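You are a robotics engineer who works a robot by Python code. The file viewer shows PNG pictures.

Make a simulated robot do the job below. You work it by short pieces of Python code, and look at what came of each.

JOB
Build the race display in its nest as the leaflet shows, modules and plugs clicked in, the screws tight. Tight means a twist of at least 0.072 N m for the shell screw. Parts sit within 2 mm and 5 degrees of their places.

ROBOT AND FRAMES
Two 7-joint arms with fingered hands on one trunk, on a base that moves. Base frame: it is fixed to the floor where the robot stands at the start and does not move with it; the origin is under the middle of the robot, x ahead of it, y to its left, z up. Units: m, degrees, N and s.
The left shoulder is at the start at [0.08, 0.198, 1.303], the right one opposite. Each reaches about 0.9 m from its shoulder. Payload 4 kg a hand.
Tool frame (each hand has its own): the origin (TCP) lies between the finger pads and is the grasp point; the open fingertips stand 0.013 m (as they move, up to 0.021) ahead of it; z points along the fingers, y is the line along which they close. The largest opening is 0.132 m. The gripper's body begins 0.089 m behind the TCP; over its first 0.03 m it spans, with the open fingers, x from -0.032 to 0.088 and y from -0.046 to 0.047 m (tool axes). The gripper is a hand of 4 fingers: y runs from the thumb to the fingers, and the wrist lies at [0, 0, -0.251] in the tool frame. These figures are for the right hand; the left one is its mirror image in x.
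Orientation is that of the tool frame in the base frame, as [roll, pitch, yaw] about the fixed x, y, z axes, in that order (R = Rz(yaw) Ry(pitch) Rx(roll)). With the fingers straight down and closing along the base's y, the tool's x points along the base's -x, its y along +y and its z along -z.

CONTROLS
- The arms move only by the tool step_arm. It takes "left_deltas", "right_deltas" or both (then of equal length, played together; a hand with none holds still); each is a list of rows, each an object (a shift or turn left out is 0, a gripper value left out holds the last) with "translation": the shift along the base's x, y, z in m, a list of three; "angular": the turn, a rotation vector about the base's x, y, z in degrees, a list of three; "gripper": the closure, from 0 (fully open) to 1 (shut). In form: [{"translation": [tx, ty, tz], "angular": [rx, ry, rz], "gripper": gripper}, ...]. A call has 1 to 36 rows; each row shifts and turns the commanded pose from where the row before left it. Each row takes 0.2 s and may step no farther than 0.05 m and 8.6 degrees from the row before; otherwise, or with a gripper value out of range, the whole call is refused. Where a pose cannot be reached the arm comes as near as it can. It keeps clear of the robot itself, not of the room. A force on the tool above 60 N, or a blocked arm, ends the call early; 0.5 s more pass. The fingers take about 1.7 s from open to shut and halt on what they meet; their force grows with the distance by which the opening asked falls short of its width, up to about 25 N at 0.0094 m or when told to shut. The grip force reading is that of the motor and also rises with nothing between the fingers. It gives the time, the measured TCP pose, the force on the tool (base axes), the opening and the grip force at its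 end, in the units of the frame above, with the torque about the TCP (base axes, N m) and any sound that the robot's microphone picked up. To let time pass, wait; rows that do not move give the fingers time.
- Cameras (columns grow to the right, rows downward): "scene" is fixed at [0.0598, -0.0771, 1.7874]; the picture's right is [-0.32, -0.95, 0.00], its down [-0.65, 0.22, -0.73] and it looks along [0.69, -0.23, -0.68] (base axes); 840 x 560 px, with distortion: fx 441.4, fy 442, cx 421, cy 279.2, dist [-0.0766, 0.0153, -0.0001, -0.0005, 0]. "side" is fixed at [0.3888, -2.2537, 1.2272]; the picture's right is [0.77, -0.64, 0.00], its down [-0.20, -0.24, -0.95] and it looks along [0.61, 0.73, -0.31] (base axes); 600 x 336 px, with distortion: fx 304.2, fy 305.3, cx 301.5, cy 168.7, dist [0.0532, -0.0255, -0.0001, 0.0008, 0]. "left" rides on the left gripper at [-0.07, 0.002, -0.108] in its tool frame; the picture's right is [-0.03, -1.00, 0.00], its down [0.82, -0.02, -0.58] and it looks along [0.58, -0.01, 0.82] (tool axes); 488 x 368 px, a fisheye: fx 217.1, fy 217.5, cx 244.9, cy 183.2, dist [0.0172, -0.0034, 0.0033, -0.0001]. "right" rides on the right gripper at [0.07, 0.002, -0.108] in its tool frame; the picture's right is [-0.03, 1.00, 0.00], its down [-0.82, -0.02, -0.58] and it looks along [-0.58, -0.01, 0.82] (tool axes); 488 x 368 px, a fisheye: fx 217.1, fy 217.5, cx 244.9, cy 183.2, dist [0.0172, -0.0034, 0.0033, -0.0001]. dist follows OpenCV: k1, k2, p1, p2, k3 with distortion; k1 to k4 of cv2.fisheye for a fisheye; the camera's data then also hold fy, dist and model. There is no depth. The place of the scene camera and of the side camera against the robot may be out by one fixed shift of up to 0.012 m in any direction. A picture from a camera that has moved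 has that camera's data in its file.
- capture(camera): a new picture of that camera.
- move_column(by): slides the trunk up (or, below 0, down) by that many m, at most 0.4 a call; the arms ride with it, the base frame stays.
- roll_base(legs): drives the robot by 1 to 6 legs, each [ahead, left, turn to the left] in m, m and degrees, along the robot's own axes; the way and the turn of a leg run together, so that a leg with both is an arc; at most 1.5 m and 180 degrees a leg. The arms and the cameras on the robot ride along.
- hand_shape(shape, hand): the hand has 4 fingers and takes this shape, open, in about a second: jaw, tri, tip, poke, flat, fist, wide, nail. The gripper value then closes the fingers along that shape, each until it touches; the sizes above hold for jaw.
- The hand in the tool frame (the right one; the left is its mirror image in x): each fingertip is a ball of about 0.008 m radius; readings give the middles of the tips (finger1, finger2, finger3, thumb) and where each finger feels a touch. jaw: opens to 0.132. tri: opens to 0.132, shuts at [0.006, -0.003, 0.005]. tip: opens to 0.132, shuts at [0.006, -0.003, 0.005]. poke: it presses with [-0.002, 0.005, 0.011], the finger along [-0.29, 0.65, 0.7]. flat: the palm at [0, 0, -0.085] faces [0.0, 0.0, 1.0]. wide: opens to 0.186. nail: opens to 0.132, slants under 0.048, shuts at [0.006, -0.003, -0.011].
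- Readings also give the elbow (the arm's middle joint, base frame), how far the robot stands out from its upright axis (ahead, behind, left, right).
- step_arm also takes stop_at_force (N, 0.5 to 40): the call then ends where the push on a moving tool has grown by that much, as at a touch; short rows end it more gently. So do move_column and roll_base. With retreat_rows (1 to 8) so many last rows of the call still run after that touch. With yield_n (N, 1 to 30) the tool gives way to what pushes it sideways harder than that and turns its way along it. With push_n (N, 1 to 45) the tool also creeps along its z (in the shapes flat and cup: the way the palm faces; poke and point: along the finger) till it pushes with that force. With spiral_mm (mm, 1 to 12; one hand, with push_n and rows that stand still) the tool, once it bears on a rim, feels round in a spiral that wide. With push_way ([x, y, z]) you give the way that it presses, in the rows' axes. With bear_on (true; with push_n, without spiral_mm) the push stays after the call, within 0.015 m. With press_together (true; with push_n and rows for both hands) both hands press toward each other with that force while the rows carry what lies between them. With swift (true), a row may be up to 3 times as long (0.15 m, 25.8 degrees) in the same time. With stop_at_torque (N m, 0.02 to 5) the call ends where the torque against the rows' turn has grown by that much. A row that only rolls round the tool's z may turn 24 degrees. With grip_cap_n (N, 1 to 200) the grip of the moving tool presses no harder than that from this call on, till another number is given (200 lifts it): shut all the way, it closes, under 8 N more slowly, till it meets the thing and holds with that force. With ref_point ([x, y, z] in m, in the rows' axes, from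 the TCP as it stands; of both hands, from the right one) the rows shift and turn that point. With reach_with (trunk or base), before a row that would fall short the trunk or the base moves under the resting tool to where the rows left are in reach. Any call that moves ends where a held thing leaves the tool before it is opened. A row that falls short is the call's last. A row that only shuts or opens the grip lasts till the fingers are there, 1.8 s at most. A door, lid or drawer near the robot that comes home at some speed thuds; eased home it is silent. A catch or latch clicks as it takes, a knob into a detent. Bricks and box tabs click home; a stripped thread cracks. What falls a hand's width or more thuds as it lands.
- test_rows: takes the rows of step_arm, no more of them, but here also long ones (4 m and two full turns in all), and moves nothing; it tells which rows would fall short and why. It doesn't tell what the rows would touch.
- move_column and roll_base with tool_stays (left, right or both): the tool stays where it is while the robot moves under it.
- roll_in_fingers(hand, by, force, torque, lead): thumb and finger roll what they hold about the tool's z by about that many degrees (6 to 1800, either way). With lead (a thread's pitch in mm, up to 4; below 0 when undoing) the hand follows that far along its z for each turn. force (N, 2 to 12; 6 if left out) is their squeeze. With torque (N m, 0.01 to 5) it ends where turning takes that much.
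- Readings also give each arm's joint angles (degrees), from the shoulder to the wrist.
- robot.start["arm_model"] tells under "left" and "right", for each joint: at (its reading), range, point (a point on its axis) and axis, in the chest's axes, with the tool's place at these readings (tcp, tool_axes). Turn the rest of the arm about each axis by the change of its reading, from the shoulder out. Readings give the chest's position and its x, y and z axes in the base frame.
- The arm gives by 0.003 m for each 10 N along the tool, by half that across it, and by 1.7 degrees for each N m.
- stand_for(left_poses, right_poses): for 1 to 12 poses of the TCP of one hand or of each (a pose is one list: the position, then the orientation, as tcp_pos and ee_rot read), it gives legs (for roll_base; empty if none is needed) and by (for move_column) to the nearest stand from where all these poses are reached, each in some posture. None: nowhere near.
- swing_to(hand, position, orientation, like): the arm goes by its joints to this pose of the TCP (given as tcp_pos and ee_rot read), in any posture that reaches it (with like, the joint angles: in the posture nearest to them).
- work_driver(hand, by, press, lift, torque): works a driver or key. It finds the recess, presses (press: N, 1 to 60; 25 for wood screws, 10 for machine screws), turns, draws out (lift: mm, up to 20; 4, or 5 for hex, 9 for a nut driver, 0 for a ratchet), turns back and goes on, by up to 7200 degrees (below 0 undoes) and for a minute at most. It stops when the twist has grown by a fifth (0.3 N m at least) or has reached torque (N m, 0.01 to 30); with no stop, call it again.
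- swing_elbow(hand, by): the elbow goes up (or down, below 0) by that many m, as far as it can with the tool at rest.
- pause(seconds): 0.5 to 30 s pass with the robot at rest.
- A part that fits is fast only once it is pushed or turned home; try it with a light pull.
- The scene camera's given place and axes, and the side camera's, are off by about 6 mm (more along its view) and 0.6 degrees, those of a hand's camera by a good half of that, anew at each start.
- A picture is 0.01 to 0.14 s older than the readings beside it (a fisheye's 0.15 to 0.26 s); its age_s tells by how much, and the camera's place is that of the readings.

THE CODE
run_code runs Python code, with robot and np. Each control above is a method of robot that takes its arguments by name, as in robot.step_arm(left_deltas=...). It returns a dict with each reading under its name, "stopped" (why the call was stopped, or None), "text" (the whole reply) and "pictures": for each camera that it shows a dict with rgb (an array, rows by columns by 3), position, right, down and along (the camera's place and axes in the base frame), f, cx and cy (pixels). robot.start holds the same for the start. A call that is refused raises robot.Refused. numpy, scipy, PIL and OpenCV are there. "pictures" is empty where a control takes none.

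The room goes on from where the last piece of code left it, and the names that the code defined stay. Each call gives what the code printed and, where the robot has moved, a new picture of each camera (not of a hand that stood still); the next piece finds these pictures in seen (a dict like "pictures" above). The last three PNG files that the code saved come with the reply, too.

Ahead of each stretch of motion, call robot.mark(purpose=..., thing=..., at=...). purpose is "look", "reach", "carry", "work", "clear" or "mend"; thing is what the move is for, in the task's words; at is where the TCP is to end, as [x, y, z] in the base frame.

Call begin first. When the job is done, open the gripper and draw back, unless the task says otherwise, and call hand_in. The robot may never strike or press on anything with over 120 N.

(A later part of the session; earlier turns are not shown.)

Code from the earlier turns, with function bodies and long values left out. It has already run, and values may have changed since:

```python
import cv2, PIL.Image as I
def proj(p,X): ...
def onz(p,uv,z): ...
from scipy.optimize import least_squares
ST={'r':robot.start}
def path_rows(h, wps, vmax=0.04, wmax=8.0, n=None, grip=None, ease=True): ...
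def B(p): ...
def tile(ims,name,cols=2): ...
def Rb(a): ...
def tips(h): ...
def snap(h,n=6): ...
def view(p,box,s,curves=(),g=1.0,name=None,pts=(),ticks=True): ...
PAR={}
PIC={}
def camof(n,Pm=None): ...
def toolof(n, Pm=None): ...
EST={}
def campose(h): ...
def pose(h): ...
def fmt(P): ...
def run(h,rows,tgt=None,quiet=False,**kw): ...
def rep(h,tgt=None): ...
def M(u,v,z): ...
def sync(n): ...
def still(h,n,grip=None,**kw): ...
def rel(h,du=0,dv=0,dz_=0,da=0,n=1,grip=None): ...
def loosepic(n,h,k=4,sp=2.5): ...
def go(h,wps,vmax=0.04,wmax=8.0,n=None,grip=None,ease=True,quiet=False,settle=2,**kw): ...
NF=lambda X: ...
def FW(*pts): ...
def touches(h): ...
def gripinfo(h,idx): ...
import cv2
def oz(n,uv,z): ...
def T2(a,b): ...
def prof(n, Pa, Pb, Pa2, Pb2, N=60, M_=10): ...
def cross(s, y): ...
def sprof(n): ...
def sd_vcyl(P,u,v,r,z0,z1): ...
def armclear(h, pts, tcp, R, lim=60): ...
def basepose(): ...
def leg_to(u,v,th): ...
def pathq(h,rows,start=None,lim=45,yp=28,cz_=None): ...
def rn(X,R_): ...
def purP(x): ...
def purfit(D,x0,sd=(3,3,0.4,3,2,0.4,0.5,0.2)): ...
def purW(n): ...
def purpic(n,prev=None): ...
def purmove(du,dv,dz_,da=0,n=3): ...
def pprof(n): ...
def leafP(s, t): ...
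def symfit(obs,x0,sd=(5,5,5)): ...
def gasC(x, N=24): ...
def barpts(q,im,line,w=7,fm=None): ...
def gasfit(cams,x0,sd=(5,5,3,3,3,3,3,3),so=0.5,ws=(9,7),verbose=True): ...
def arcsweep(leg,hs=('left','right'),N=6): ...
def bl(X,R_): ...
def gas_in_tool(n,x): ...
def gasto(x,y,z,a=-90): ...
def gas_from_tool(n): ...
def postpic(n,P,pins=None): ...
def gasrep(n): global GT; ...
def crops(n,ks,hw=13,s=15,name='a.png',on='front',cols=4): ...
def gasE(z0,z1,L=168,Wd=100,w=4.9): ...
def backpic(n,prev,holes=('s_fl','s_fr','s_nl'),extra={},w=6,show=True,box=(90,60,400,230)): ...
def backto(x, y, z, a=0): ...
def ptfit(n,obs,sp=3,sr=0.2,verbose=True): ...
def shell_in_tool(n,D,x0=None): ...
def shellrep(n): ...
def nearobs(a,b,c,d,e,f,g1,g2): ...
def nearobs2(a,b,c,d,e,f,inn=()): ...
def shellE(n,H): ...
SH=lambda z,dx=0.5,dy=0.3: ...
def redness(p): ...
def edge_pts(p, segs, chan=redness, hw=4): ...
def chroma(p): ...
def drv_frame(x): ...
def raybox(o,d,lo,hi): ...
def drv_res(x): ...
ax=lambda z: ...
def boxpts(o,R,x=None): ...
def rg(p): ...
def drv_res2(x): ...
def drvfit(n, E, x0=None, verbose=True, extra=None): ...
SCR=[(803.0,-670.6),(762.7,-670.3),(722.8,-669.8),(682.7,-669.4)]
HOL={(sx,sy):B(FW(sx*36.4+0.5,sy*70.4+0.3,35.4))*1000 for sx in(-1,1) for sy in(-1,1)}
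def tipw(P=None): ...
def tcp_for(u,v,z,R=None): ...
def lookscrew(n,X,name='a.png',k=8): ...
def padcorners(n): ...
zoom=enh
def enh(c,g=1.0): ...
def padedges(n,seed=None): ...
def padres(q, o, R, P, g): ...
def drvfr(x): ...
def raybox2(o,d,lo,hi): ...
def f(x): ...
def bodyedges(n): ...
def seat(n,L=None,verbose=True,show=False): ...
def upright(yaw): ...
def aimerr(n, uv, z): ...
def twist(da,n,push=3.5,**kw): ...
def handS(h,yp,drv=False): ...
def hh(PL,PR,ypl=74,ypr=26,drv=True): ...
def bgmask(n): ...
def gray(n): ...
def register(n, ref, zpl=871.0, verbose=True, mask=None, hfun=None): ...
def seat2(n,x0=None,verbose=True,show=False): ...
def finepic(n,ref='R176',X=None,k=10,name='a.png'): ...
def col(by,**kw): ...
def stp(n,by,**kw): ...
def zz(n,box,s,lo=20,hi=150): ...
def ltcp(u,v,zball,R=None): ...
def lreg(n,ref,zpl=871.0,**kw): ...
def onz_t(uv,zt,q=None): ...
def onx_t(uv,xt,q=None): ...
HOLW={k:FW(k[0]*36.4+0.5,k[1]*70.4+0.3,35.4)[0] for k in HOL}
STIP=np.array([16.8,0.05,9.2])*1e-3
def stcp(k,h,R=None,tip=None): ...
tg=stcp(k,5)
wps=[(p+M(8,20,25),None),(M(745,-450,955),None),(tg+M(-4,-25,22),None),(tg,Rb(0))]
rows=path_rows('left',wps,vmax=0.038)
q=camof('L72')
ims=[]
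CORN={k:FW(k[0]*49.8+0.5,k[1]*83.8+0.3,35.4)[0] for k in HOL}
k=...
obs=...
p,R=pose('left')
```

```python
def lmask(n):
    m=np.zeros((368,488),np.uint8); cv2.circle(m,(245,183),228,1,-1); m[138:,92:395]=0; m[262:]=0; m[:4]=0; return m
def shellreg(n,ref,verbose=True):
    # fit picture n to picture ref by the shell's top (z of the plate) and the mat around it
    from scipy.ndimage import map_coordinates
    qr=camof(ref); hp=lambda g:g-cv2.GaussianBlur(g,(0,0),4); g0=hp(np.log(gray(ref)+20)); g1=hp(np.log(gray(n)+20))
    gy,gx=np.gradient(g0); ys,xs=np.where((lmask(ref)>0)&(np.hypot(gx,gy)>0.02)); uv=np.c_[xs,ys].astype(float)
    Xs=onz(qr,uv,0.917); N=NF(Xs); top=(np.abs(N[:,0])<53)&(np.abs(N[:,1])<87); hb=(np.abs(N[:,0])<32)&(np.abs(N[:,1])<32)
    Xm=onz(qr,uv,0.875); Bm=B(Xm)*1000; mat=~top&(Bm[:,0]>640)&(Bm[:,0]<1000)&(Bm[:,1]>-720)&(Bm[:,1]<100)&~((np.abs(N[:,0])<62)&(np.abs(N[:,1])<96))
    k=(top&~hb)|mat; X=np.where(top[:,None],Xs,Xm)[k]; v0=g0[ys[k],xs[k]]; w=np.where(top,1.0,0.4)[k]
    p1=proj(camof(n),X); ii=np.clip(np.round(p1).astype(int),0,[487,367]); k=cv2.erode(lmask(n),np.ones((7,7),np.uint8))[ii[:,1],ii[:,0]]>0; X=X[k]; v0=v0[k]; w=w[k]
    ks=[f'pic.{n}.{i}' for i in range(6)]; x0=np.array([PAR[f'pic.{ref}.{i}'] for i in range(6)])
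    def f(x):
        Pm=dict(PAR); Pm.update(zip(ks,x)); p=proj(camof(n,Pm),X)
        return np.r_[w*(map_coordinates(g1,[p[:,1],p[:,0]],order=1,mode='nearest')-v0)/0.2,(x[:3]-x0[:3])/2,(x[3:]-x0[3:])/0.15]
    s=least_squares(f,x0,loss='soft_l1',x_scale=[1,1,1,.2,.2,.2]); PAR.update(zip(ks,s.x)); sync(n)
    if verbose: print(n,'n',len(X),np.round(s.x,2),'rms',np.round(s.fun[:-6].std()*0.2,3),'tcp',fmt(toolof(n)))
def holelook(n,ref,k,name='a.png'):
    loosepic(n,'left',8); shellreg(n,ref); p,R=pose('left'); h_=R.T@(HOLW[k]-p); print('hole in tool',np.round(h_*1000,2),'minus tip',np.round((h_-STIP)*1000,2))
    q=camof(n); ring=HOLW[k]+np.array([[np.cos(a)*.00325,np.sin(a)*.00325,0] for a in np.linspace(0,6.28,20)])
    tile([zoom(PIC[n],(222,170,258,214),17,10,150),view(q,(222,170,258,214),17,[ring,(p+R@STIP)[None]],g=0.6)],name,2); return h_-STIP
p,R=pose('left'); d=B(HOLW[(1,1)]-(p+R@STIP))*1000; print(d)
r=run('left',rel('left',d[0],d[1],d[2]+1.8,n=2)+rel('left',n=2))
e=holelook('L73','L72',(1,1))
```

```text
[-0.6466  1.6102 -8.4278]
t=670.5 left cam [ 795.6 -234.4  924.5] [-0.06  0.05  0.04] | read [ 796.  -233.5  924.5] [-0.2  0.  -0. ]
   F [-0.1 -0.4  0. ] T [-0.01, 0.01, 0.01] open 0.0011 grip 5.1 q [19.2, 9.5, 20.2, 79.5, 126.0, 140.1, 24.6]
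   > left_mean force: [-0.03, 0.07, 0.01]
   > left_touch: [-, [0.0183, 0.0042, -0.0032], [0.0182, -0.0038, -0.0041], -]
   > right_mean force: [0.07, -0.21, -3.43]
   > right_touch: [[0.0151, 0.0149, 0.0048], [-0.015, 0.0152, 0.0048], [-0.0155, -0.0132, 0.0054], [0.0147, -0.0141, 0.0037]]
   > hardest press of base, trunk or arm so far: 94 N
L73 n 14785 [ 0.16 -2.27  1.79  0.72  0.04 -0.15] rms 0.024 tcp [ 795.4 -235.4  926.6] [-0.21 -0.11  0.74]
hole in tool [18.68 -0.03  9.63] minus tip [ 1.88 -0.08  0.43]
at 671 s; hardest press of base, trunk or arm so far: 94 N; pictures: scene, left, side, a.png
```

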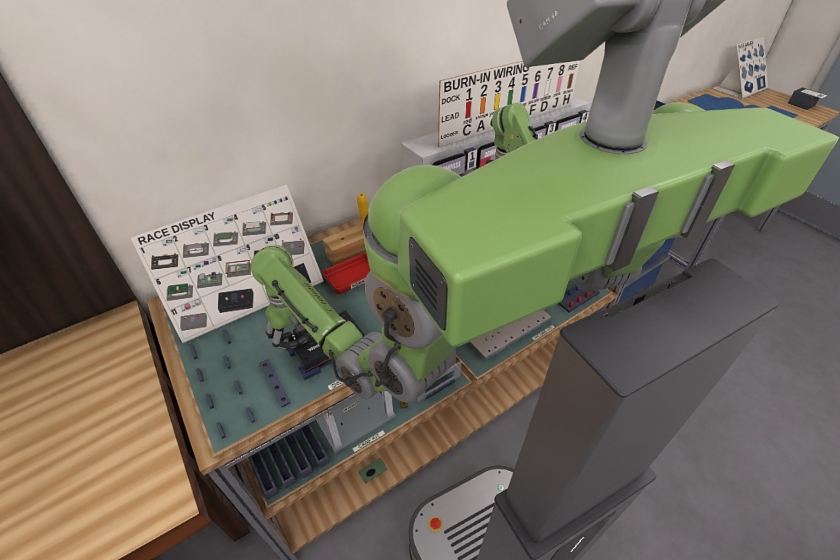

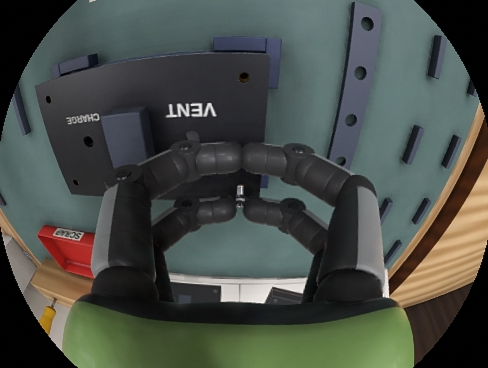

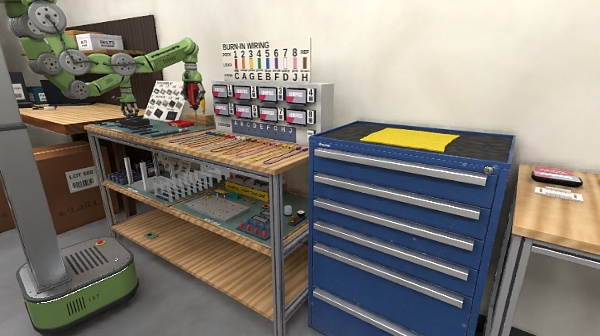

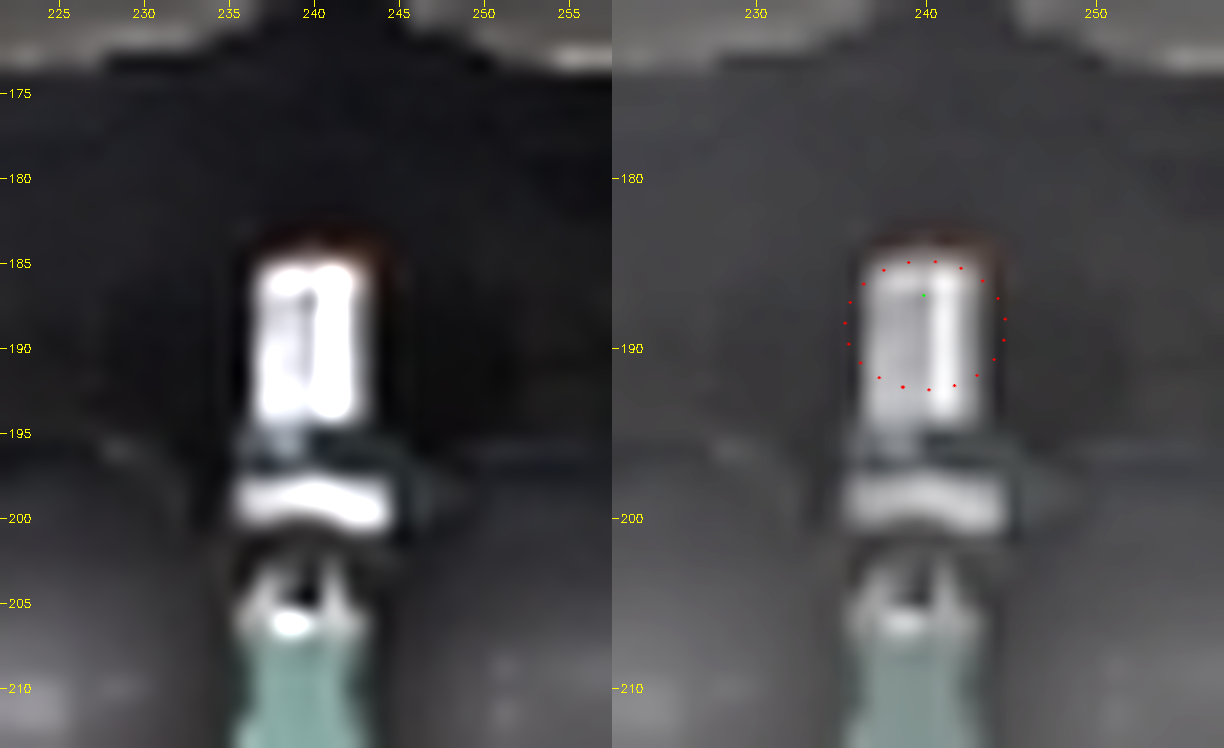

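```python
def lum(p): return np.log(p['f32'].mean(2).astype(np.float32)+10)
def vis(n,uv,mg=4):
    m=cv2.erode(lmask(n) if PIC[n]['hand']=='left' else bgmask(n),np.ones((2*mg+1,2*mg+1),np.uint8)); ii=np.round(uv).astype(int)
    return (ii[:,0]>5)&(ii[:,0]<482)&(ii[:,1]>5)&(ii[:,1]<362)&(m[np.clip(ii[:,1],0,367),np.clip(ii[:,0],0,487)]>0)
def darkblob(n,X,r):
    q=camof(n); uv=proj(q,X)[0]; ring=proj(q,X+np.array([[np.cos(a),np.sin(a),0] for a in np.linspace(0,6.283,16,endpoint=False)])*r*1e-3)-uv
    f=PIC[n]['f32'].astype(np.float32); ch=lambda p:f[...,2]
    c=uv.copy()
    for it in range(3):
        E=[]
        for d in ring:
            L_=np.linalg.norm(d); t=np.linspace(0.35,1.0+2.5/L_,14); P=c+t[:,None]*d; v=cv2.remap(f[...,2],P[:,0].astype(np.float32)[None],P[:,1].astype(np.float32)[None],cv2.INTER_LINEAR)[0]
            lo,hi=np.median(v[:4]),np.median(v[-3:]); w=np.clip((hi-v)/max(hi-lo,3),0,1); E.append(c+d*(t[0]+(w.sum()-0.5)*(t[1]-t[0])))
        c=c+2*np.mean([(e-c-d) for e,d in zip(E,ring)],0)
    return c
def shellfit(n,skip=(),verbose=True,show=None,sp=3,sr=0.25):
    ks=[f'pic.{n}.{i}' for i in range(6)]; cam=NF(camof(n)['position'])
    for it,hw in enumerate((5,2.5)):
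        q=camof(n); E=[]
        for a,b,ok in (((-1,-1),(1,-1),cam[1]>-84),((1,-1),(1,1),cam[0]<50),((1,1),(-1,1),cam[1]<86),((-1,1),(-1,-1),cam[0]>-46)):
            if not ok: continue
            A,Bq=CORN[a],CORN[b]
            for f_ in np.linspace(0.03,0.97,24):
                X=A+(Bq-A)*f_; X2=A+(Bq-A)*(f_+0.005); uv=proj(q,np.array([X,X2]))
                if not vis(n,uv)[0]: continue
                e=edge_pts(PIC[n],[(uv[0],uv[1],1)],lambda p:p['f32'].mean(2).astype(np.float32),hw)[0]; d=(uv[1]-uv[0])/np.linalg.norm(uv[1]-uv[0]); E.append((X,e,np.array([-d[1],d[0]])))
        H=[]
        if it:
            for k,X in list(HOLW.items())+[(('p',s_),PLUGW[s_]) for s_ in (-1,1)]:
                if k in skip or k==('p',1) or not vis(n,proj(q,X),6)[0]: continue
                H.append((X,darkblob(n,X,3.25 if k[0]!='p' else 3.9)))
        def f(x):
            Pm=dict(PAR); Pm.update(zip(ks,x)); q=camof(n,Pm)
            o=[np.sum((proj(q,np.array([e[0] for e in E]))-np.array([e[1] for e in E]))*np.array([e[2] for e in E]),1)/0.5]
            if H: o.append((proj(q,np.array([h[0] for h in H]))-np.array([h[1] for h in H])).ravel()/0.25)
            return np.concatenate(o+[x[:3]/sp,x[3:]/sr])
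        s=least_squares(f,[PAR[k] for k in ks],loss='cauchy' if it else 'soft_l1',x_scale=[1,1,1,.2,.2,.2]); PAR.update(zip(ks,s.x))
    sync(n)
    if verbose: print(n,np.round(s.x,2),'edges',len(E),'med',np.round(np.median(np.abs(s.fun[:len(E)]))*0.5,2),'holes',np.round(s.fun[len(E):-6]*0.25,1),'tcp',fmt(toolof(n)))
    if show: view(camof(n),(20,10,400,270),3,g=0.6,pts=[e[1] for e in E]+[h[1] for h in H],name=show)
PLUGW={s_:FW(0.5,s_*39.8+0.3,35.4)[0] for s_ in (-1,1)}
for n in ('L72','L73'):
    shellfit(n,show='a.png'); p,R=pose('left'); print('hole in tool',np.round(R.T@(HOLW[(1,1)]-p)*1000,2),'px',np.round(proj(camof(n),HOLW[(1,1)]),1))
```

```text
L72 [ 0.41 -1.19  2.87 -0.06  0.17 -0.19] edges 24 med 0.04 holes [-0.1 -0.1 -0.   0.1  0.1 -0.1] tcp [ 798.4 -237.   933.1] [-0.23  0.19 -0.01]
hole in tool [15.76 -1.7  16.13] px [[242.6 179.9]]
L73 [ 1.23 -0.93  2.03 -0.06  0.11 -0.14] edges 24 med 0.07 holes [-0.  -0.2 -0.   0.1  0.2 -0. ] tcp [ 796.3 -235.8  926.4] [-0.2   0.16  0.01]
hole in tool [17.84 -0.53  9.42] px [[240.7 187.9]]
at 671 s; hardest press of base, trunk or arm so far: 94 N; pictures: a.png
```

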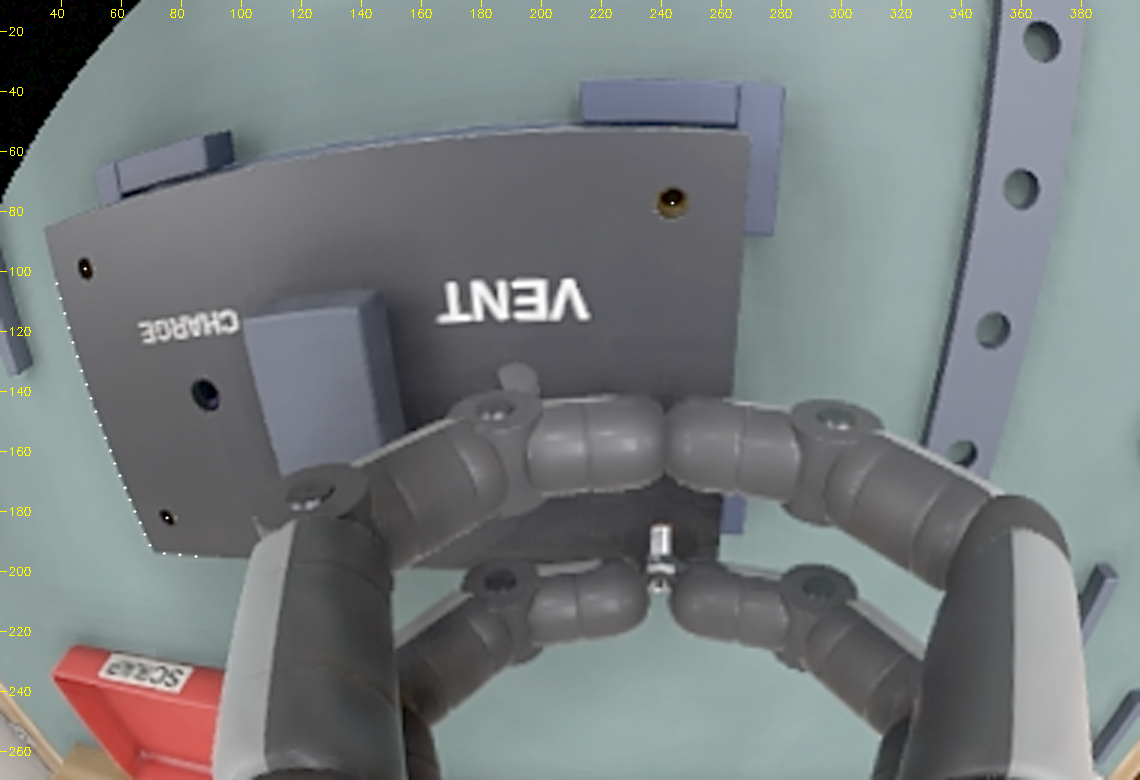

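```python
r=run('left',rel('left',0.3,0.3,-1.5,n=1)+rel('left',0,0,-9,n=7),stop_at_force=1.5)
gripinfo('left',range(4))
loosepic('L74','left',8); shellfit('L74'); p,R=pose('left'); print('hole in tool',np.round(R.T@(HOLW[(1,1)]-p)*1000,2),'px',np.round(proj(camof('L74'),HOLW[(1,1)]),1))
tile([zoom(PIC[n],(222,170,258,214),17,10,150) for n in ('L73','L74')],'a.png',2)
```

```text
t=672.4 left cam [ 796.2 -233.4  917.6] [-0.07  0.04 -0.05] | read [ 796.1 -234.6  918.7] [-0.2  0.  -0. ]
   F [-1.5  0.2 -0.5] T [-0.01, 0.02, 0.02] open 0.0003 grip 5.3 q [19.1, 10.0, 18.8, 79.2, 127.6, 137.9, 26.3]
   > left_touch: [-, [0.0167, 0.0038, -0.0049], [0.0171, -0.005, -0.0034], -]
   > right_touch: [[0.014, 0.0173, 0.0132], [-0.0142, 0.0151, 0.0129], [-0.0138, -0.0135, 0.0119], [0.0182, -0.0118, 0.0043]]
   > hardest press of base, trunk or arm so far: 94 N
   > stopped in row 7 (left hand): the force on the tool changed by as much as was asked; the commanded pose now lies on the row's line, as far along as the tool got
  tip [ 18.2   8.5 -11.2] touch [16.7  3.8 -4.9] vec in bench [-1.5  4.7 -6.3]
  tip [ 18.3 -10.1 -11.2] touch [17.1 -5.  -3.4] vec in bench [-1.2 -5.1 -7.8]
L74 [ 1.01 -2.19  1.27 -0.08  0.08  0.03] edges 23 med 0.05 holes [-0.1 -0.1 -0.  -0.   0.1 -0.   0.1  0.1] tcp [ 796.4 -235.8  918.7] [-0.04  0.13 -0.1 ]
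hole in tool [17.67 -0.49  1.71] px [[240.4 194.7]]
at 672 s; hardest press of base, trunk or arm so far: 94 N; pictures: scene, left, side, a.png
```

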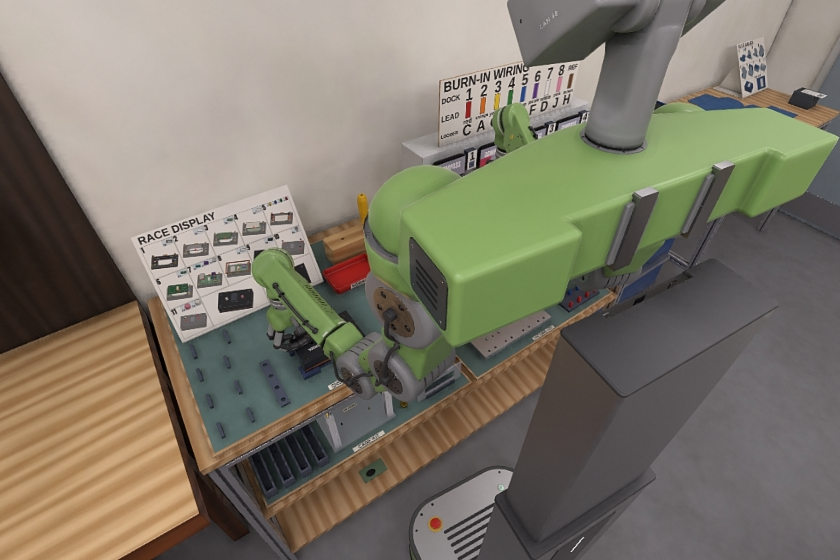

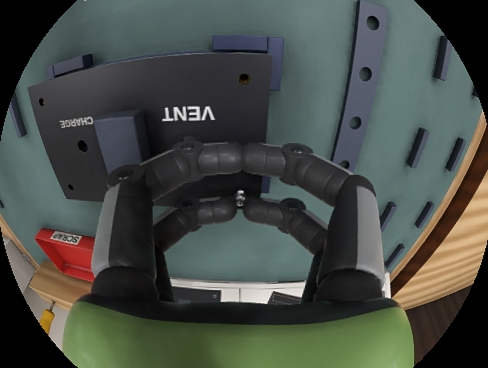

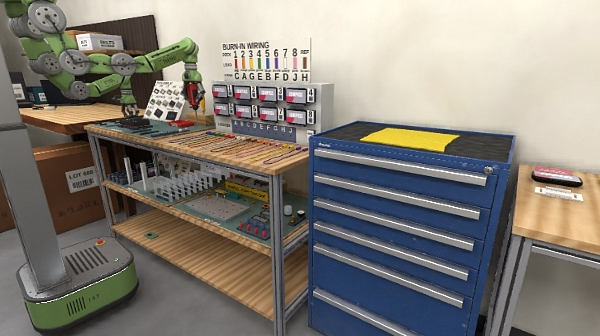

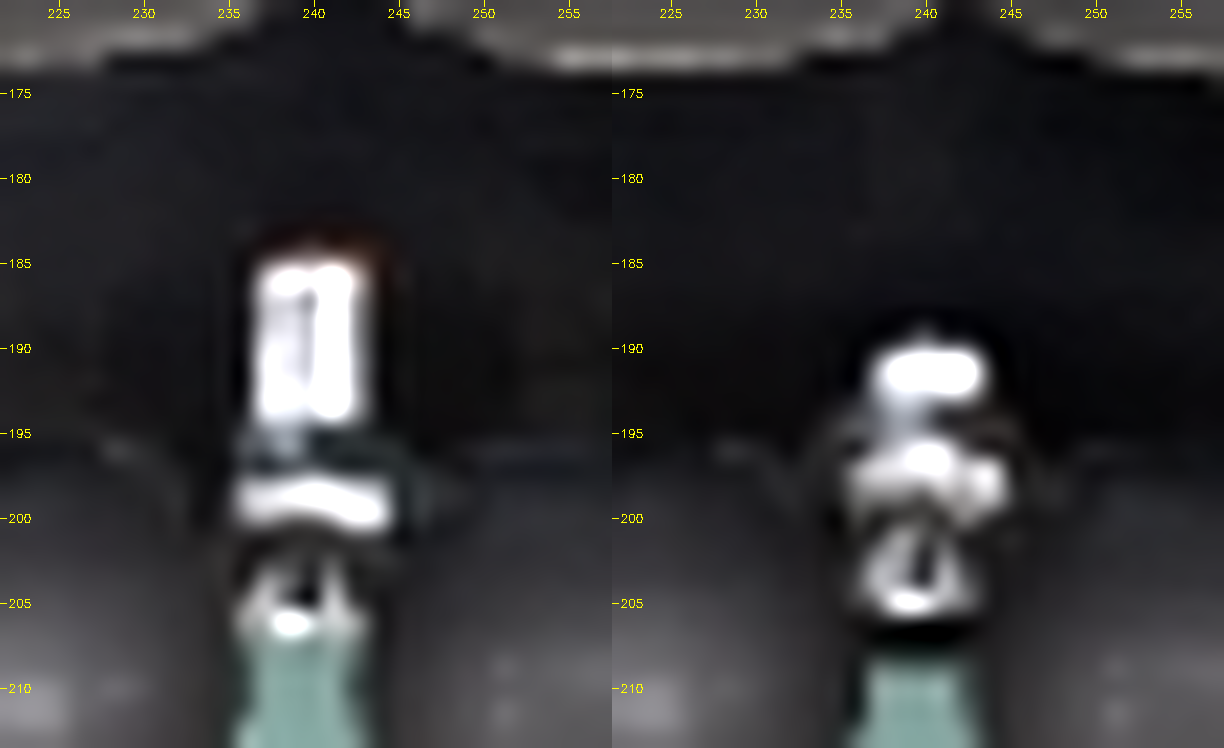

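```python
print([l for l in ST['r']['text'].split('\n') if l.startswith('right')])
loosepic('R191','right',6); seat2('R191',show=True)
I.fromarray(cv2.resize(PIC['R191']['rgb'],None,fx=2,fy=2)).save('b.png')
```

```text
['right_tcp_pos: [1.0108, -0.641, 1.0704]', 'right_ee_rot: [179.8, -0.1, -127.7]', 'right_contact_force: [-0.5, -0.3, -3.1]', 'right_wrist_torque: [-0.01, -0.03, -0.01]', 'right_opening: 0.0204', 'right_grip_force: 25.0', 'right_shape: jaw', 'right_fingertips: [[0.0178, 0.018, 0.0048], [-0.0182, 0.0155, 0.0053], [-0.0183, -0.0162, 0.0033], [0.0208, -0.0137, 0.003]]', 'right_touch: [[0.014, 0.0173, 0.0132], [-0.0142, 0.0151, 0.0129], [-0.0138, -0.0135, 0.0119], [0.0182, -0.0118, 0.0043]]', 'right_joint angles: [12.7, 18.4, 57.7, 36.0, 120.7, 146.9, -26.2]', 'right_elbow: [0.7138, -0.6164, 1.2431]']
R191 [  1.64   1.45 -88.19  -1.26   0.54 -42.09] med res 0.57 tip [ -1.3   0.2 132.9] px [241.9 107.9]
[ -0.1  -0.8  -0.2   2.8  -0.6  -8.2 -12.2   1.4   0.5   0.7   0.8   0.1  -1.2  -2.   -4.1   0.3  -3.4  -3.9  -3.2   0.    0.3   0.6  -3.6  -1.3   0.3   0.3  -0.1   0.1   0.1   0.1  -0.1  -1.1   0.5
  -0.4   0.5   1.9  -0.5  -0.2   0.2   1.5   1.2]
at 672 s; hardest press of base, trunk or arm so far: 94 N; pictures: a.png, b.png
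```

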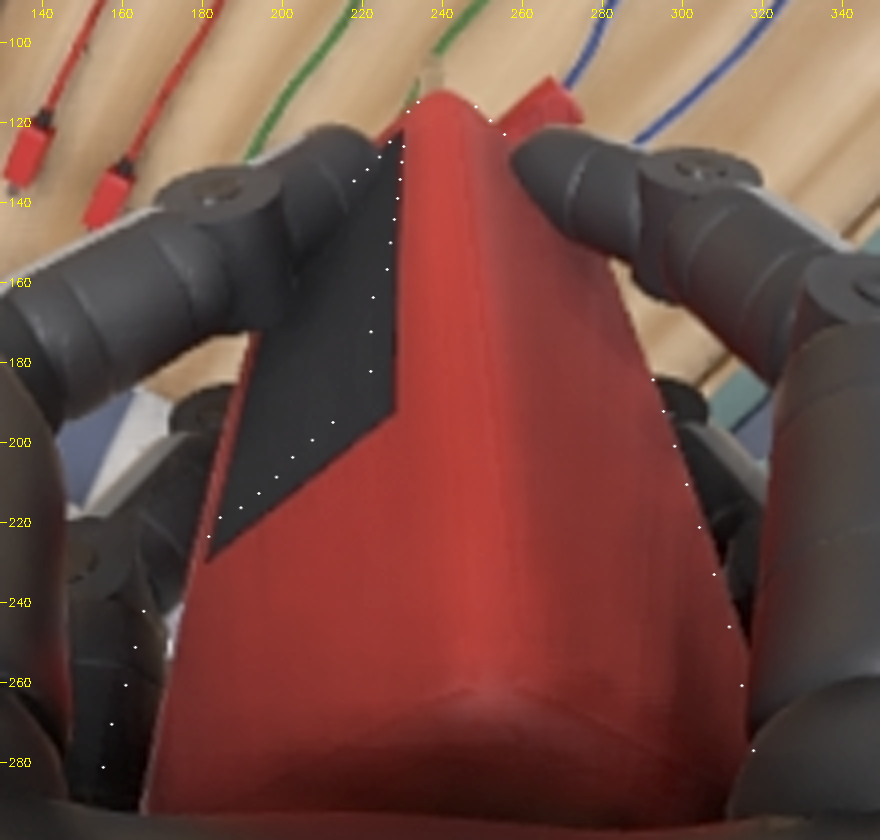

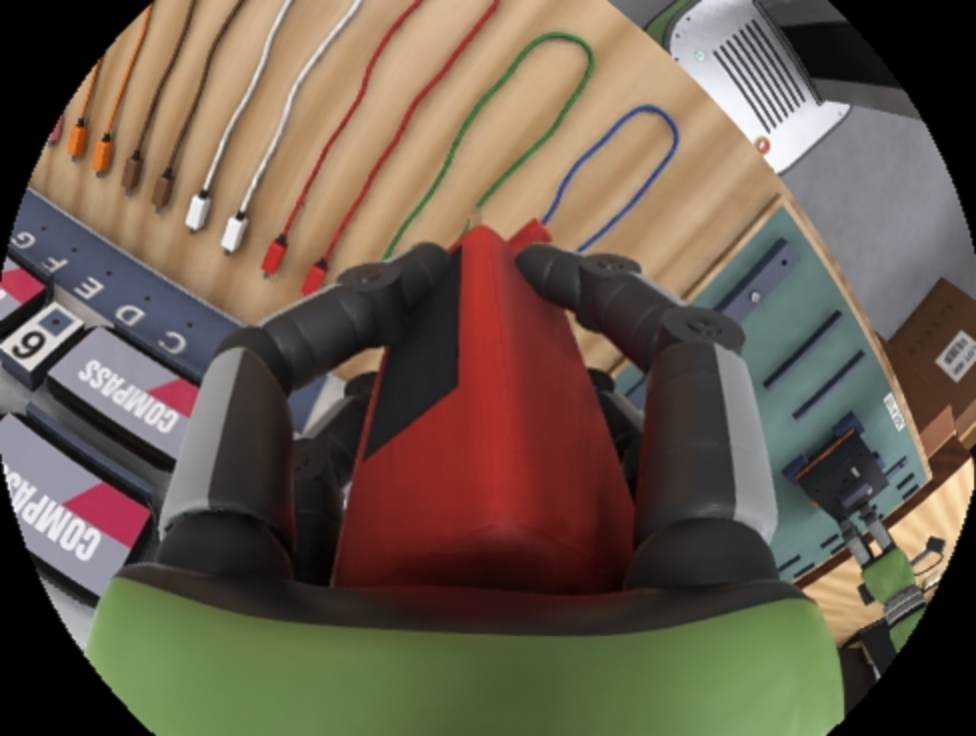

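```python
print([k for k in PIC.keys()][-12:])
PIC['R192']=snap('right',8)
for x0 in ([0.5,2,-86.2,2.5,0.3,-42],[0.5,1,-86.2,2,0,-43],[0.5,3,-86,3,0,-41]):
    try:
        t,R_,x=seat2('R192',x0)
    except Exception as e: print('err',e)
t,R_,x=seat2('R192',x,show=True)
rep('right'); print(tips('right')*1000, touches('right'))
```

```text
['R189', 'R190', 'L66', 'L67', 'L68', 'L69', 'L70', 'L71', 'L72', 'L73', 'L74', 'R191']
R192 [  0.59   1.4  -85.62   0.79   2.48 -42.33] med res 0.26 tip [  2.5  -4.5 135.3] px [237.8 104.3]
R192 [  1.02   1.31 -86.73   0.95   1.99 -41.8 ] med res 0.26 tip [  3.2  -3.4 134.3] px [238.7 103.9]
R192 [  0.52   1.58 -85.5    0.83   2.32 -42.47] med res 0.25 tip [  2.5  -3.9 135.5] px [238.3 104.2]
R192 [  0.64   1.41 -85.65   0.73   2.57 -42.44] med res 0.22 tip [  2.4  -4.7 135.3] px [237.6 104.4]
[-0.  -1.2 -1.   2.2  0.7  1.1 -0.1 -0.6 -0.6 -0.2  0.1 -0.2 -0.5 -0.4  0.7  0.3  0.1  0.   0.1 -0.  -0.3 -0.5 -1.1  0.1  0.2  0.   0.   0.2  0.2  0.1 -0.2 -0.1  0.1  0.1 -0.2  0.   0.2  0.5  0.6
 -0.5 -0.6]
Traceback (most recent call last):
  File "code444", line 7, in <module>
    t,R_,x=seat2('R192',x,show=True)
           ~~~~~^^^^^^^^^^^^^^^^^^^^
  File "code406", line 27, in seat2
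    if show: print(np.round(s.fun,1)); view(camof(n),(130,90,350,300),4,g=0.8,pts=np.vstack(Ps+[S]),name='a.png')
                                            ~~~~~^^^
  File "code17", line 15, in camof
    d=np.array([Pm[f'pic.{n}.{i}'] for i in range(6)]); Rr=Rot.from_rotvec(d[3:],degrees=True).as_matrix()
                ~~^^^^^^^^^^^^^^^^
KeyError: 'pic.R192.0'
at 672 s; hardest press of base, trunk or arm so far: 94 N; pictures: none, as the robot has not moved
```

```python
rep('right'); print(tips('right')*1000, touches('right'))
tile([zoom(PIC['R190'],(120,60,370,330),3),zoom(PIC['R192'],(120,60,370,330),3)],'a.png')
print(PIC['R190']['tips']*1000)
print(ST['r']['text'])
```

```text
t=672.4 right cam [ 796.4 -894.8 1070. ] [-143.74   -0.12   -0.27] | read [ 795.  -894.8 1070.4] [-143.7   -0.1   -0.2]
   F [-0.6 -0.2 -3.1] T [-0.01, -0.03, -0.01] open 0.0204 grip 25.0 q [12.7, 18.4, 57.7, 36.0, 120.7, 146.9, -26.2]
   > left_touch: [-, [0.0167, 0.0038, -0.0049], [0.0171, -0.005, -0.0034], -]
   > right_touch: [[0.014, 0.0173, 0.0132], [-0.0142, 0.0151, 0.0129], [-0.0138, -0.0135, 0.0119], [0.0182, -0.0118, 0.0043]]
   > hardest press of base, trunk or arm so far: 94 N
   > stopped in row 7 (left hand): the force on the tool changed by as much as was asked; the commanded pose now lies on the row's line, as far along as the tool got
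[[ 17.8  18.    4.8]
 [-18.2  15.5   5.3]
 [-18.3 -16.2   3.3]
 [ 20.8 -13.7   3. ]] [[0.014, 0.0173, 0.0132], [-0.0142, 0.0151, 0.0129], [-0.0138, -0.0135, 0.0119], [0.0182, -0.0118, 0.0043]]
[[ 18.3  17.6   3.8]
 [-18.8  18.1   4. ]
 [-17.8 -16.8   4. ]
 [ 17.6 -17.6   3.6]]
time: 672.4
left_tcp_pos: [0.8299, -0.0061, 0.9187]
left_ee_rot: [180.0, 0.0, 15.8]
left_contact_force: [-1.5, -0.2, -0.5]
left_wrist_torque: [-0.01, 0.02, 0.02]
left_opening: 0.0003
left_grip_force: 5.3
left_shape: nail
left_fingertips: [[-0.0176, 0.0036, -0.0123], [0.0182, 0.0085, -0.0112], [0.0183, -0.0101, -0.0112], [-0.0182, -0.006, -0.0118]]
left_touch: [-, [0.0167, 0.0038, -0.0049], [0.0171, -0.005, -0.0034], -]
left_joint angles: [19.1, 10.0, 18.8, 79.2, 127.6, 137.9, 26.3]
left_elbow: [0.5617, -0.1445, 1.112]
right_tcp_pos: [1.0108, -0.641, 1.0704]
right_ee_rot: [179.8, -0.1, -127.7]
right_contact_force: [-0.5, -0.3, -3.1]
right_wrist_torque: [-0.01, -0.03, -0.01]
right_opening: 0.0204
right_grip_force: 25.0
right_shape: jaw
right_fingertips: [[0.0178, 0.018, 0.0048], [-0.0182, 0.0155, 0.0053], [-0.0183, -0.0162, 0.0033], [0.0208, -0.0137, 0.003]]
right_touch: [[0.014, 0.0173, 0.0132], [-0.0142, 0.0151, 0.0129], [-0.0138, -0.0135, 0.0119], [0.0182, -0.0118, 0.0043]]
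right_joint angles: [12.7, 18.4, 57.7, 36.0, 120.7, 146.9, -26.2]
right_elbow: [0.7138, -0.6164, 1.2431]
left joints allow a turn about the tool's z of: [210.0, -140.0]
trunk travel left (down, up): [-0.816, 0.024]
robot x, y, heading: [0.3816, -0.4152, 8.1]
stands out: [0.652, 0.275, 0.409, 0.384]
chest position: [0.3864, -0.4156, 1.4055]
chest axes: [[0.99, 0.1408, -0.003], [-0.1408, 0.99, 0.0002], [0.003, 0.0002, 1.0]]
hardest press of base, trunk or arm so far: 94 N
stops so far: 5
stopped in row 7 (left hand): the force on the tool changed by as much as was asked; the commanded pose now lies on the row's line, as far along as the tool got
at 672 s; hardest press of base, trunk or arm so far: 94 N; pictures: a.png
```

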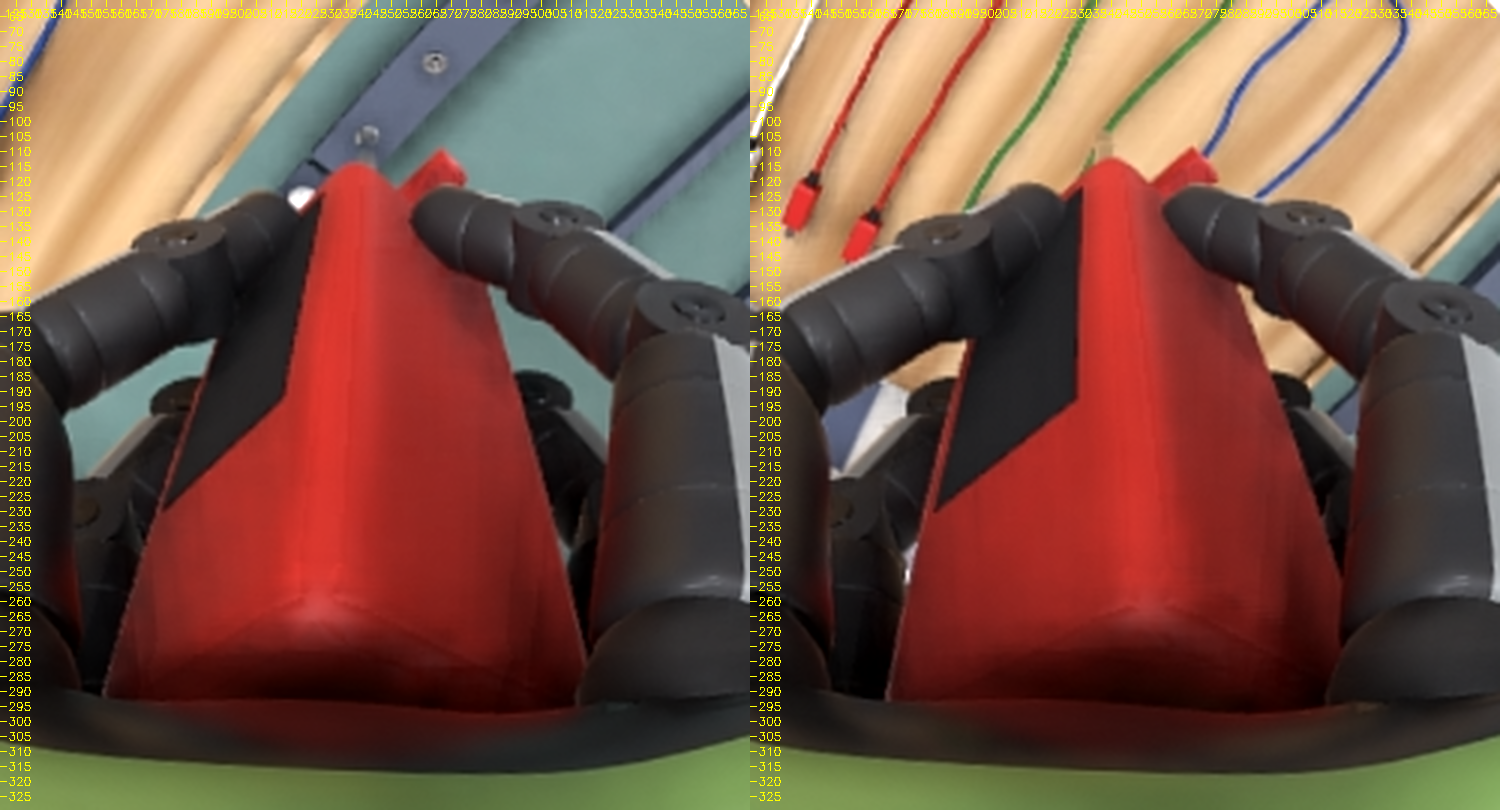

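```python
def rchk():
    print('   R tips',np.round(tips('right')*1000,1).tolist(),'grip',ST['r']['right_grip_force'],'F',ST['r']['right_contact_force'])
p,R=pose('left'); tg=ltcp(*SCR[2],903)
robot.mark(purpose='clear',thing='screw',at=(p+[0,0,0.035]).tolist())
r=still('left',1,grip=0.89,quiet=True); rchk()
r=run('left',rel('left',0,0,8,n=1,grip=0.87),quiet=True)
robot.mark(purpose='reach',thing='screw',at=tg.tolist())
p,R=pose('left')
r=go('left',[(p+[0,0,0.03],Rb(0)),(M(720,-580,955),None),(tg+[0,0,0.02],None),(tg,None)],grip=0.87)
rchk()
PIC['L75']=snap('left',6)
tile([zoom(PIC['L75'],(190,140,290,240),8)],'a.png',1)
```

```text
R tips [[17.8, 18.0, 4.8], [-18.2, 15.5, 5.3], [-18.3, -16.2, 3.3], [20.8, -13.7, 3.0]] grip 24.8 F [0.3, -0.6, -2.8]
t=678.0 left cam [ 705.7 -671.3  894.9] [ 0.03 -0.15 -0.29] | read [ 705.8 -671.9  897. ] [-0.  -0.2 -0.3] | aim [ 704.  -670.1  892. ] [ 0.  0. -0.]
   F [-0.2 -0.2  0.3] T [0.0, -0.02, -0.02] open 0.0169 grip 0.0 q [-37.6, 25.4, 2.1, 74.3, 135.3, 126.4, 90.7]
   > left_mean force: [0.29, -0.03, 0.09]
   > right_mean force: [-0.03, 0.09, -2.89]
   > right_touch: [[0.0137, 0.0162, 0.0131], [-0.0138, 0.015, 0.0134], [-0.0149, -0.0138, 0.0122], [0.0185, -0.0119, 0.004]]
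   > hardest press of base, trunk or arm so far: 94 N
   R tips [[17.8, 18.0, 4.8], [-18.2, 15.5, 5.3], [-18.3, -16.2, 3.3], [19.7, -12.8, 2.5]] grip 25.3 F [0.8, 0.8, -2.8]
at 678 s; hardest press of base, trunk or arm so far: 94 N; pictures: scene, left, side, a.png
```

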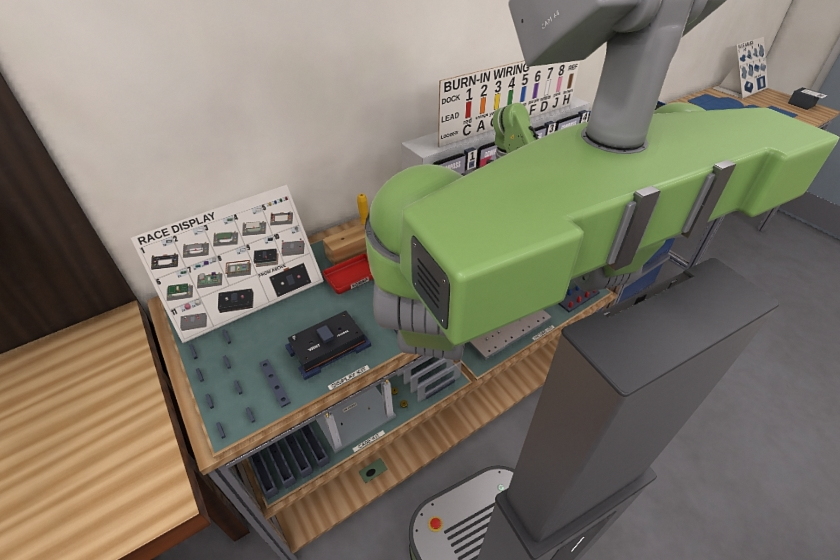

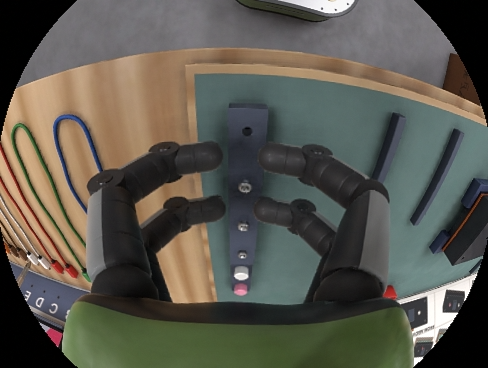

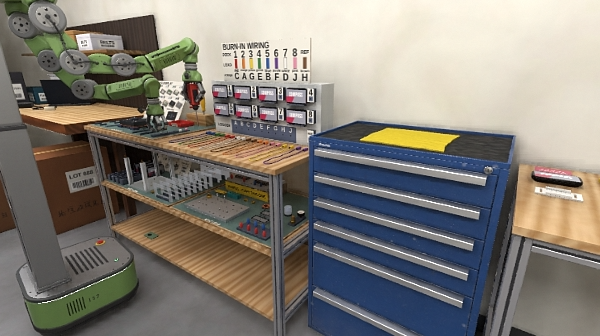

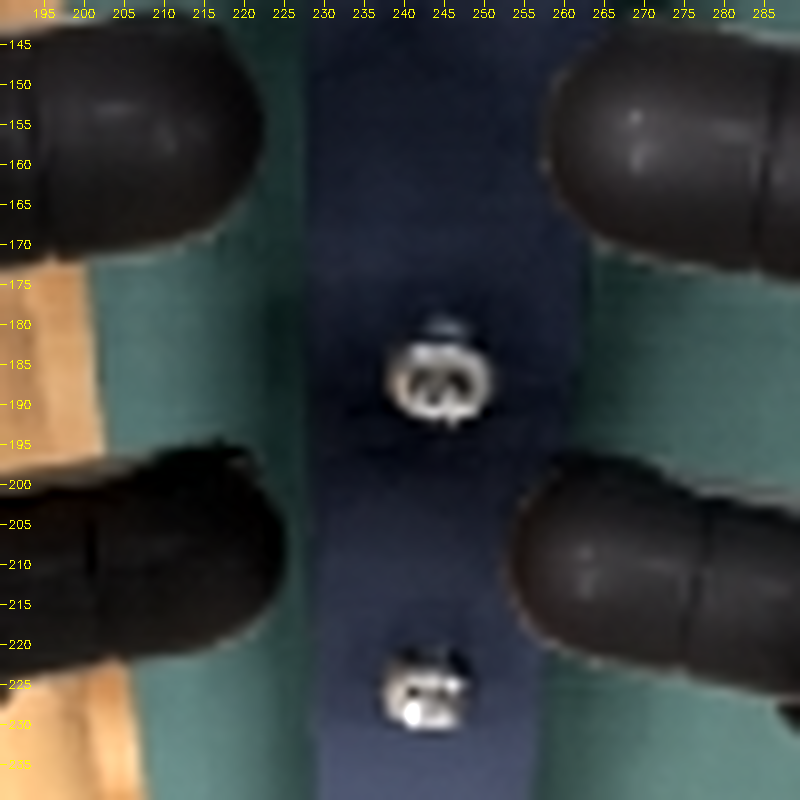

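```python
PIC['R193']=snap('right',8)
t,R_,x=seat2('R193',x)
tile([zoom(PIC['R192'],(120,60,370,330),3),zoom(PIC['R193'],(120,60,370,330),3)],'a.png')
for n in ['L66','L67','L68','L69','L70','L71','L72','L73','L74','L75']:
    p=PIC[n]; print(n,np.round(B(p['tcp'])*1000,1),np.round(p['tips']*1000,1).tolist())
```

```text
R193 [  0.8    1.35 -85.82   0.79   2.89 -42.05] med res 0.26 tip [  2.7  -5.5 135.1] px [236.9 104.2]
L66 [ 714.  -174.1  956.6] [[-18.7, 73.6, 5.1], [17.8, 74.1, 6.2], [17.0, -74.4, 5.5], [-18.2, -74.0, 4.4]]
L67 [ 664.5 -669.2  891.6] [[-18.4, 15.5, -10.5], [18.3, 17.0, -11.6], [17.4, -16.3, -11.0], [-17.1, -16.8, -11.6]]
L68 [ 663.9 -669.6  878. ] [[-18.1, 13.7, -11.0], [17.9, 14.0, -11.1], [17.2, -13.4, -10.8], [-17.9, -13.3, -11.1]]
L69 [ 665.8 -669.1  878.1] [[-17.9, 6.1, -12.4], [17.7, 9.9, -10.9], [18.3, -10.1, -11.2], [-17.7, -6.8, -11.7]]
L70 [ 664.7 -668.6  884.4] [[-18.0, 5.7, -12.2], [17.7, 9.9, -10.9], [18.3, -10.1, -11.2], [-17.7, -6.8, -11.7]]
L71 [ 665.4 -667.4  899.4] [[-18.0, 5.7, -12.2], [17.7, 9.9, -10.9], [18.3, -10.1, -11.2], [-17.7, -6.8, -11.7]]
L72 [ 798.7 -235.4  930.6] [[-18.0, 5.7, -12.2], [17.7, 9.9, -10.9], [18.3, -10.1, -11.2], [-17.7, -6.8, -11.7]]
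L73 [ 795.6 -234.4  924.5] [[-18.0, 5.7, -12.2], [17.7, 9.9, -10.9], [18.3, -10.1, -11.2], [-17.7, -6.8, -11.7]]
L74 [ 796.2 -233.4  917.6] [[-17.6, 3.6, -12.3], [18.2, 8.5, -11.2], [18.3, -10.1, -11.2], [-18.2, -6.0, -11.8]]
L75 [ 705.7 -671.3  894.9] [[-17.5, 17.1, -11.4], [17.7, 15.9, -11.0], [18.3, -16.1, -10.7], [-18.1, -16.9, -10.7]]
at 678 s; hardest press of base, trunk or arm so far: 94 N; pictures: a.png
```

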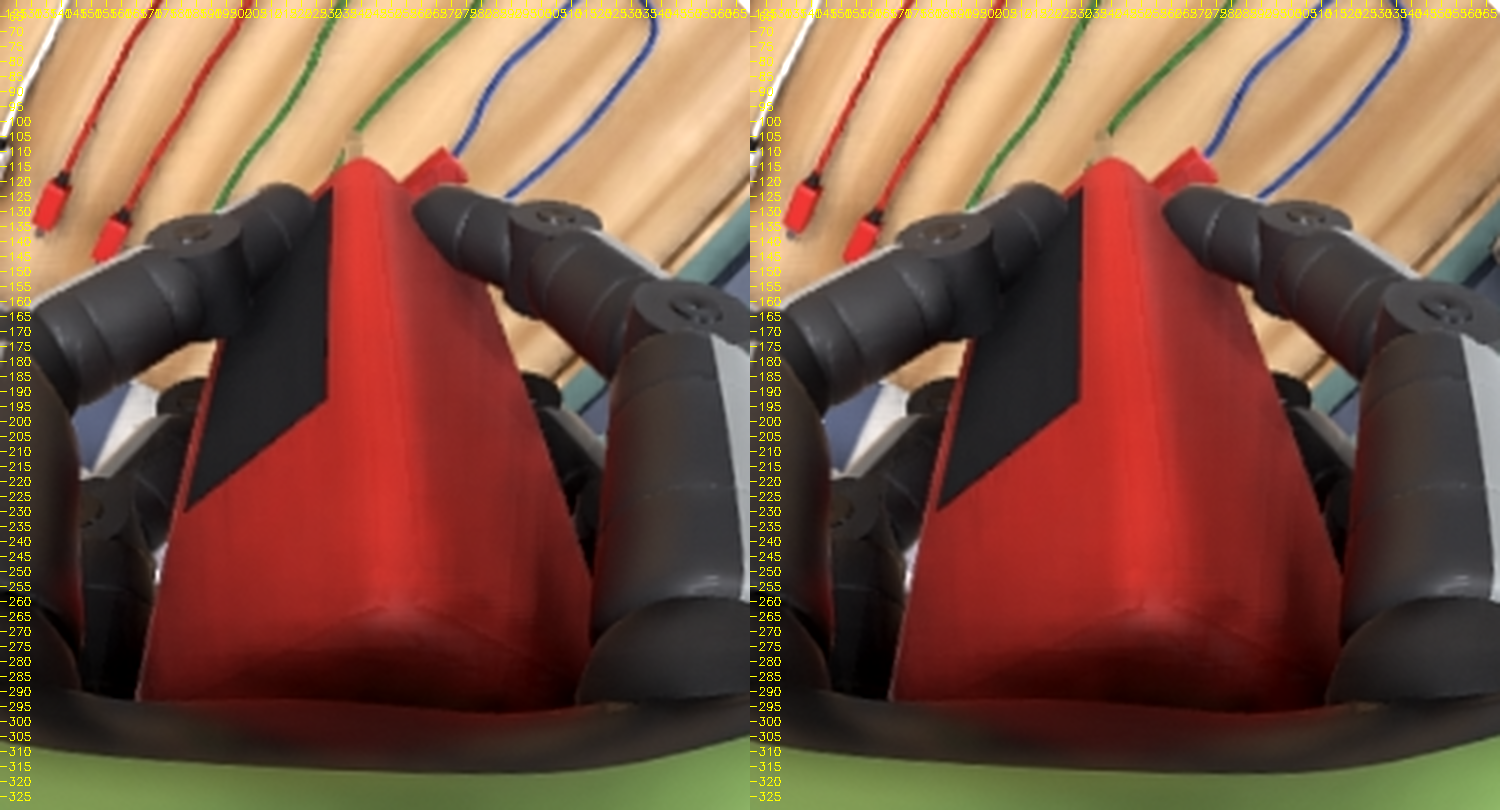

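```python
tile([zoom(PIC['L67'],(215,115,275,300),5),zoom(PIC['L75'],(215,115,275,300),5),zoom(PIC['L68'],(215,115,275,300),5)],'a.png',3)
for zt in (8,10,12,14):
    print(zt,[np.round(onz_t(uv,zt)[:2],1).tolist() for uv in ((244.4,187.2),(242.4,226.3),(241.8,255.3))], np.round(onz_t((246.8,131),zt+3.8)[:2],1))
print(Rb(0), B(Rb(0)@np.array([1,0,0.])), B(Rb(0)@np.array([0,1,0.])))
```

```text
8 [[16.1, -3.0], [54.4, -2.3], [93.5, -2.4]] [-22.6  -3.5]
10 [[17.6, -3.0], [56.5, -2.3], [96.3, -2.5]] [-21.8  -3.5]
12 [[19.1, -3.1], [58.6, -2.4], [99.1, -2.5]] [-21.   -3.6]
14 [[20.6, -3.1], [60.8, -2.4], [101.9, -2.5]] [-20.2  -3.6]
[[ 0.9613  0.2756  0.    ]
 [ 0.2756 -0.9613 -0.    ]
 [ 0.      0.     -1.    ]] [ 1. -0.  0.] [-0. -1.  0.]
at 678 s; hardest press of base, trunk or arm so far: 94 N; pictures: a.png
```

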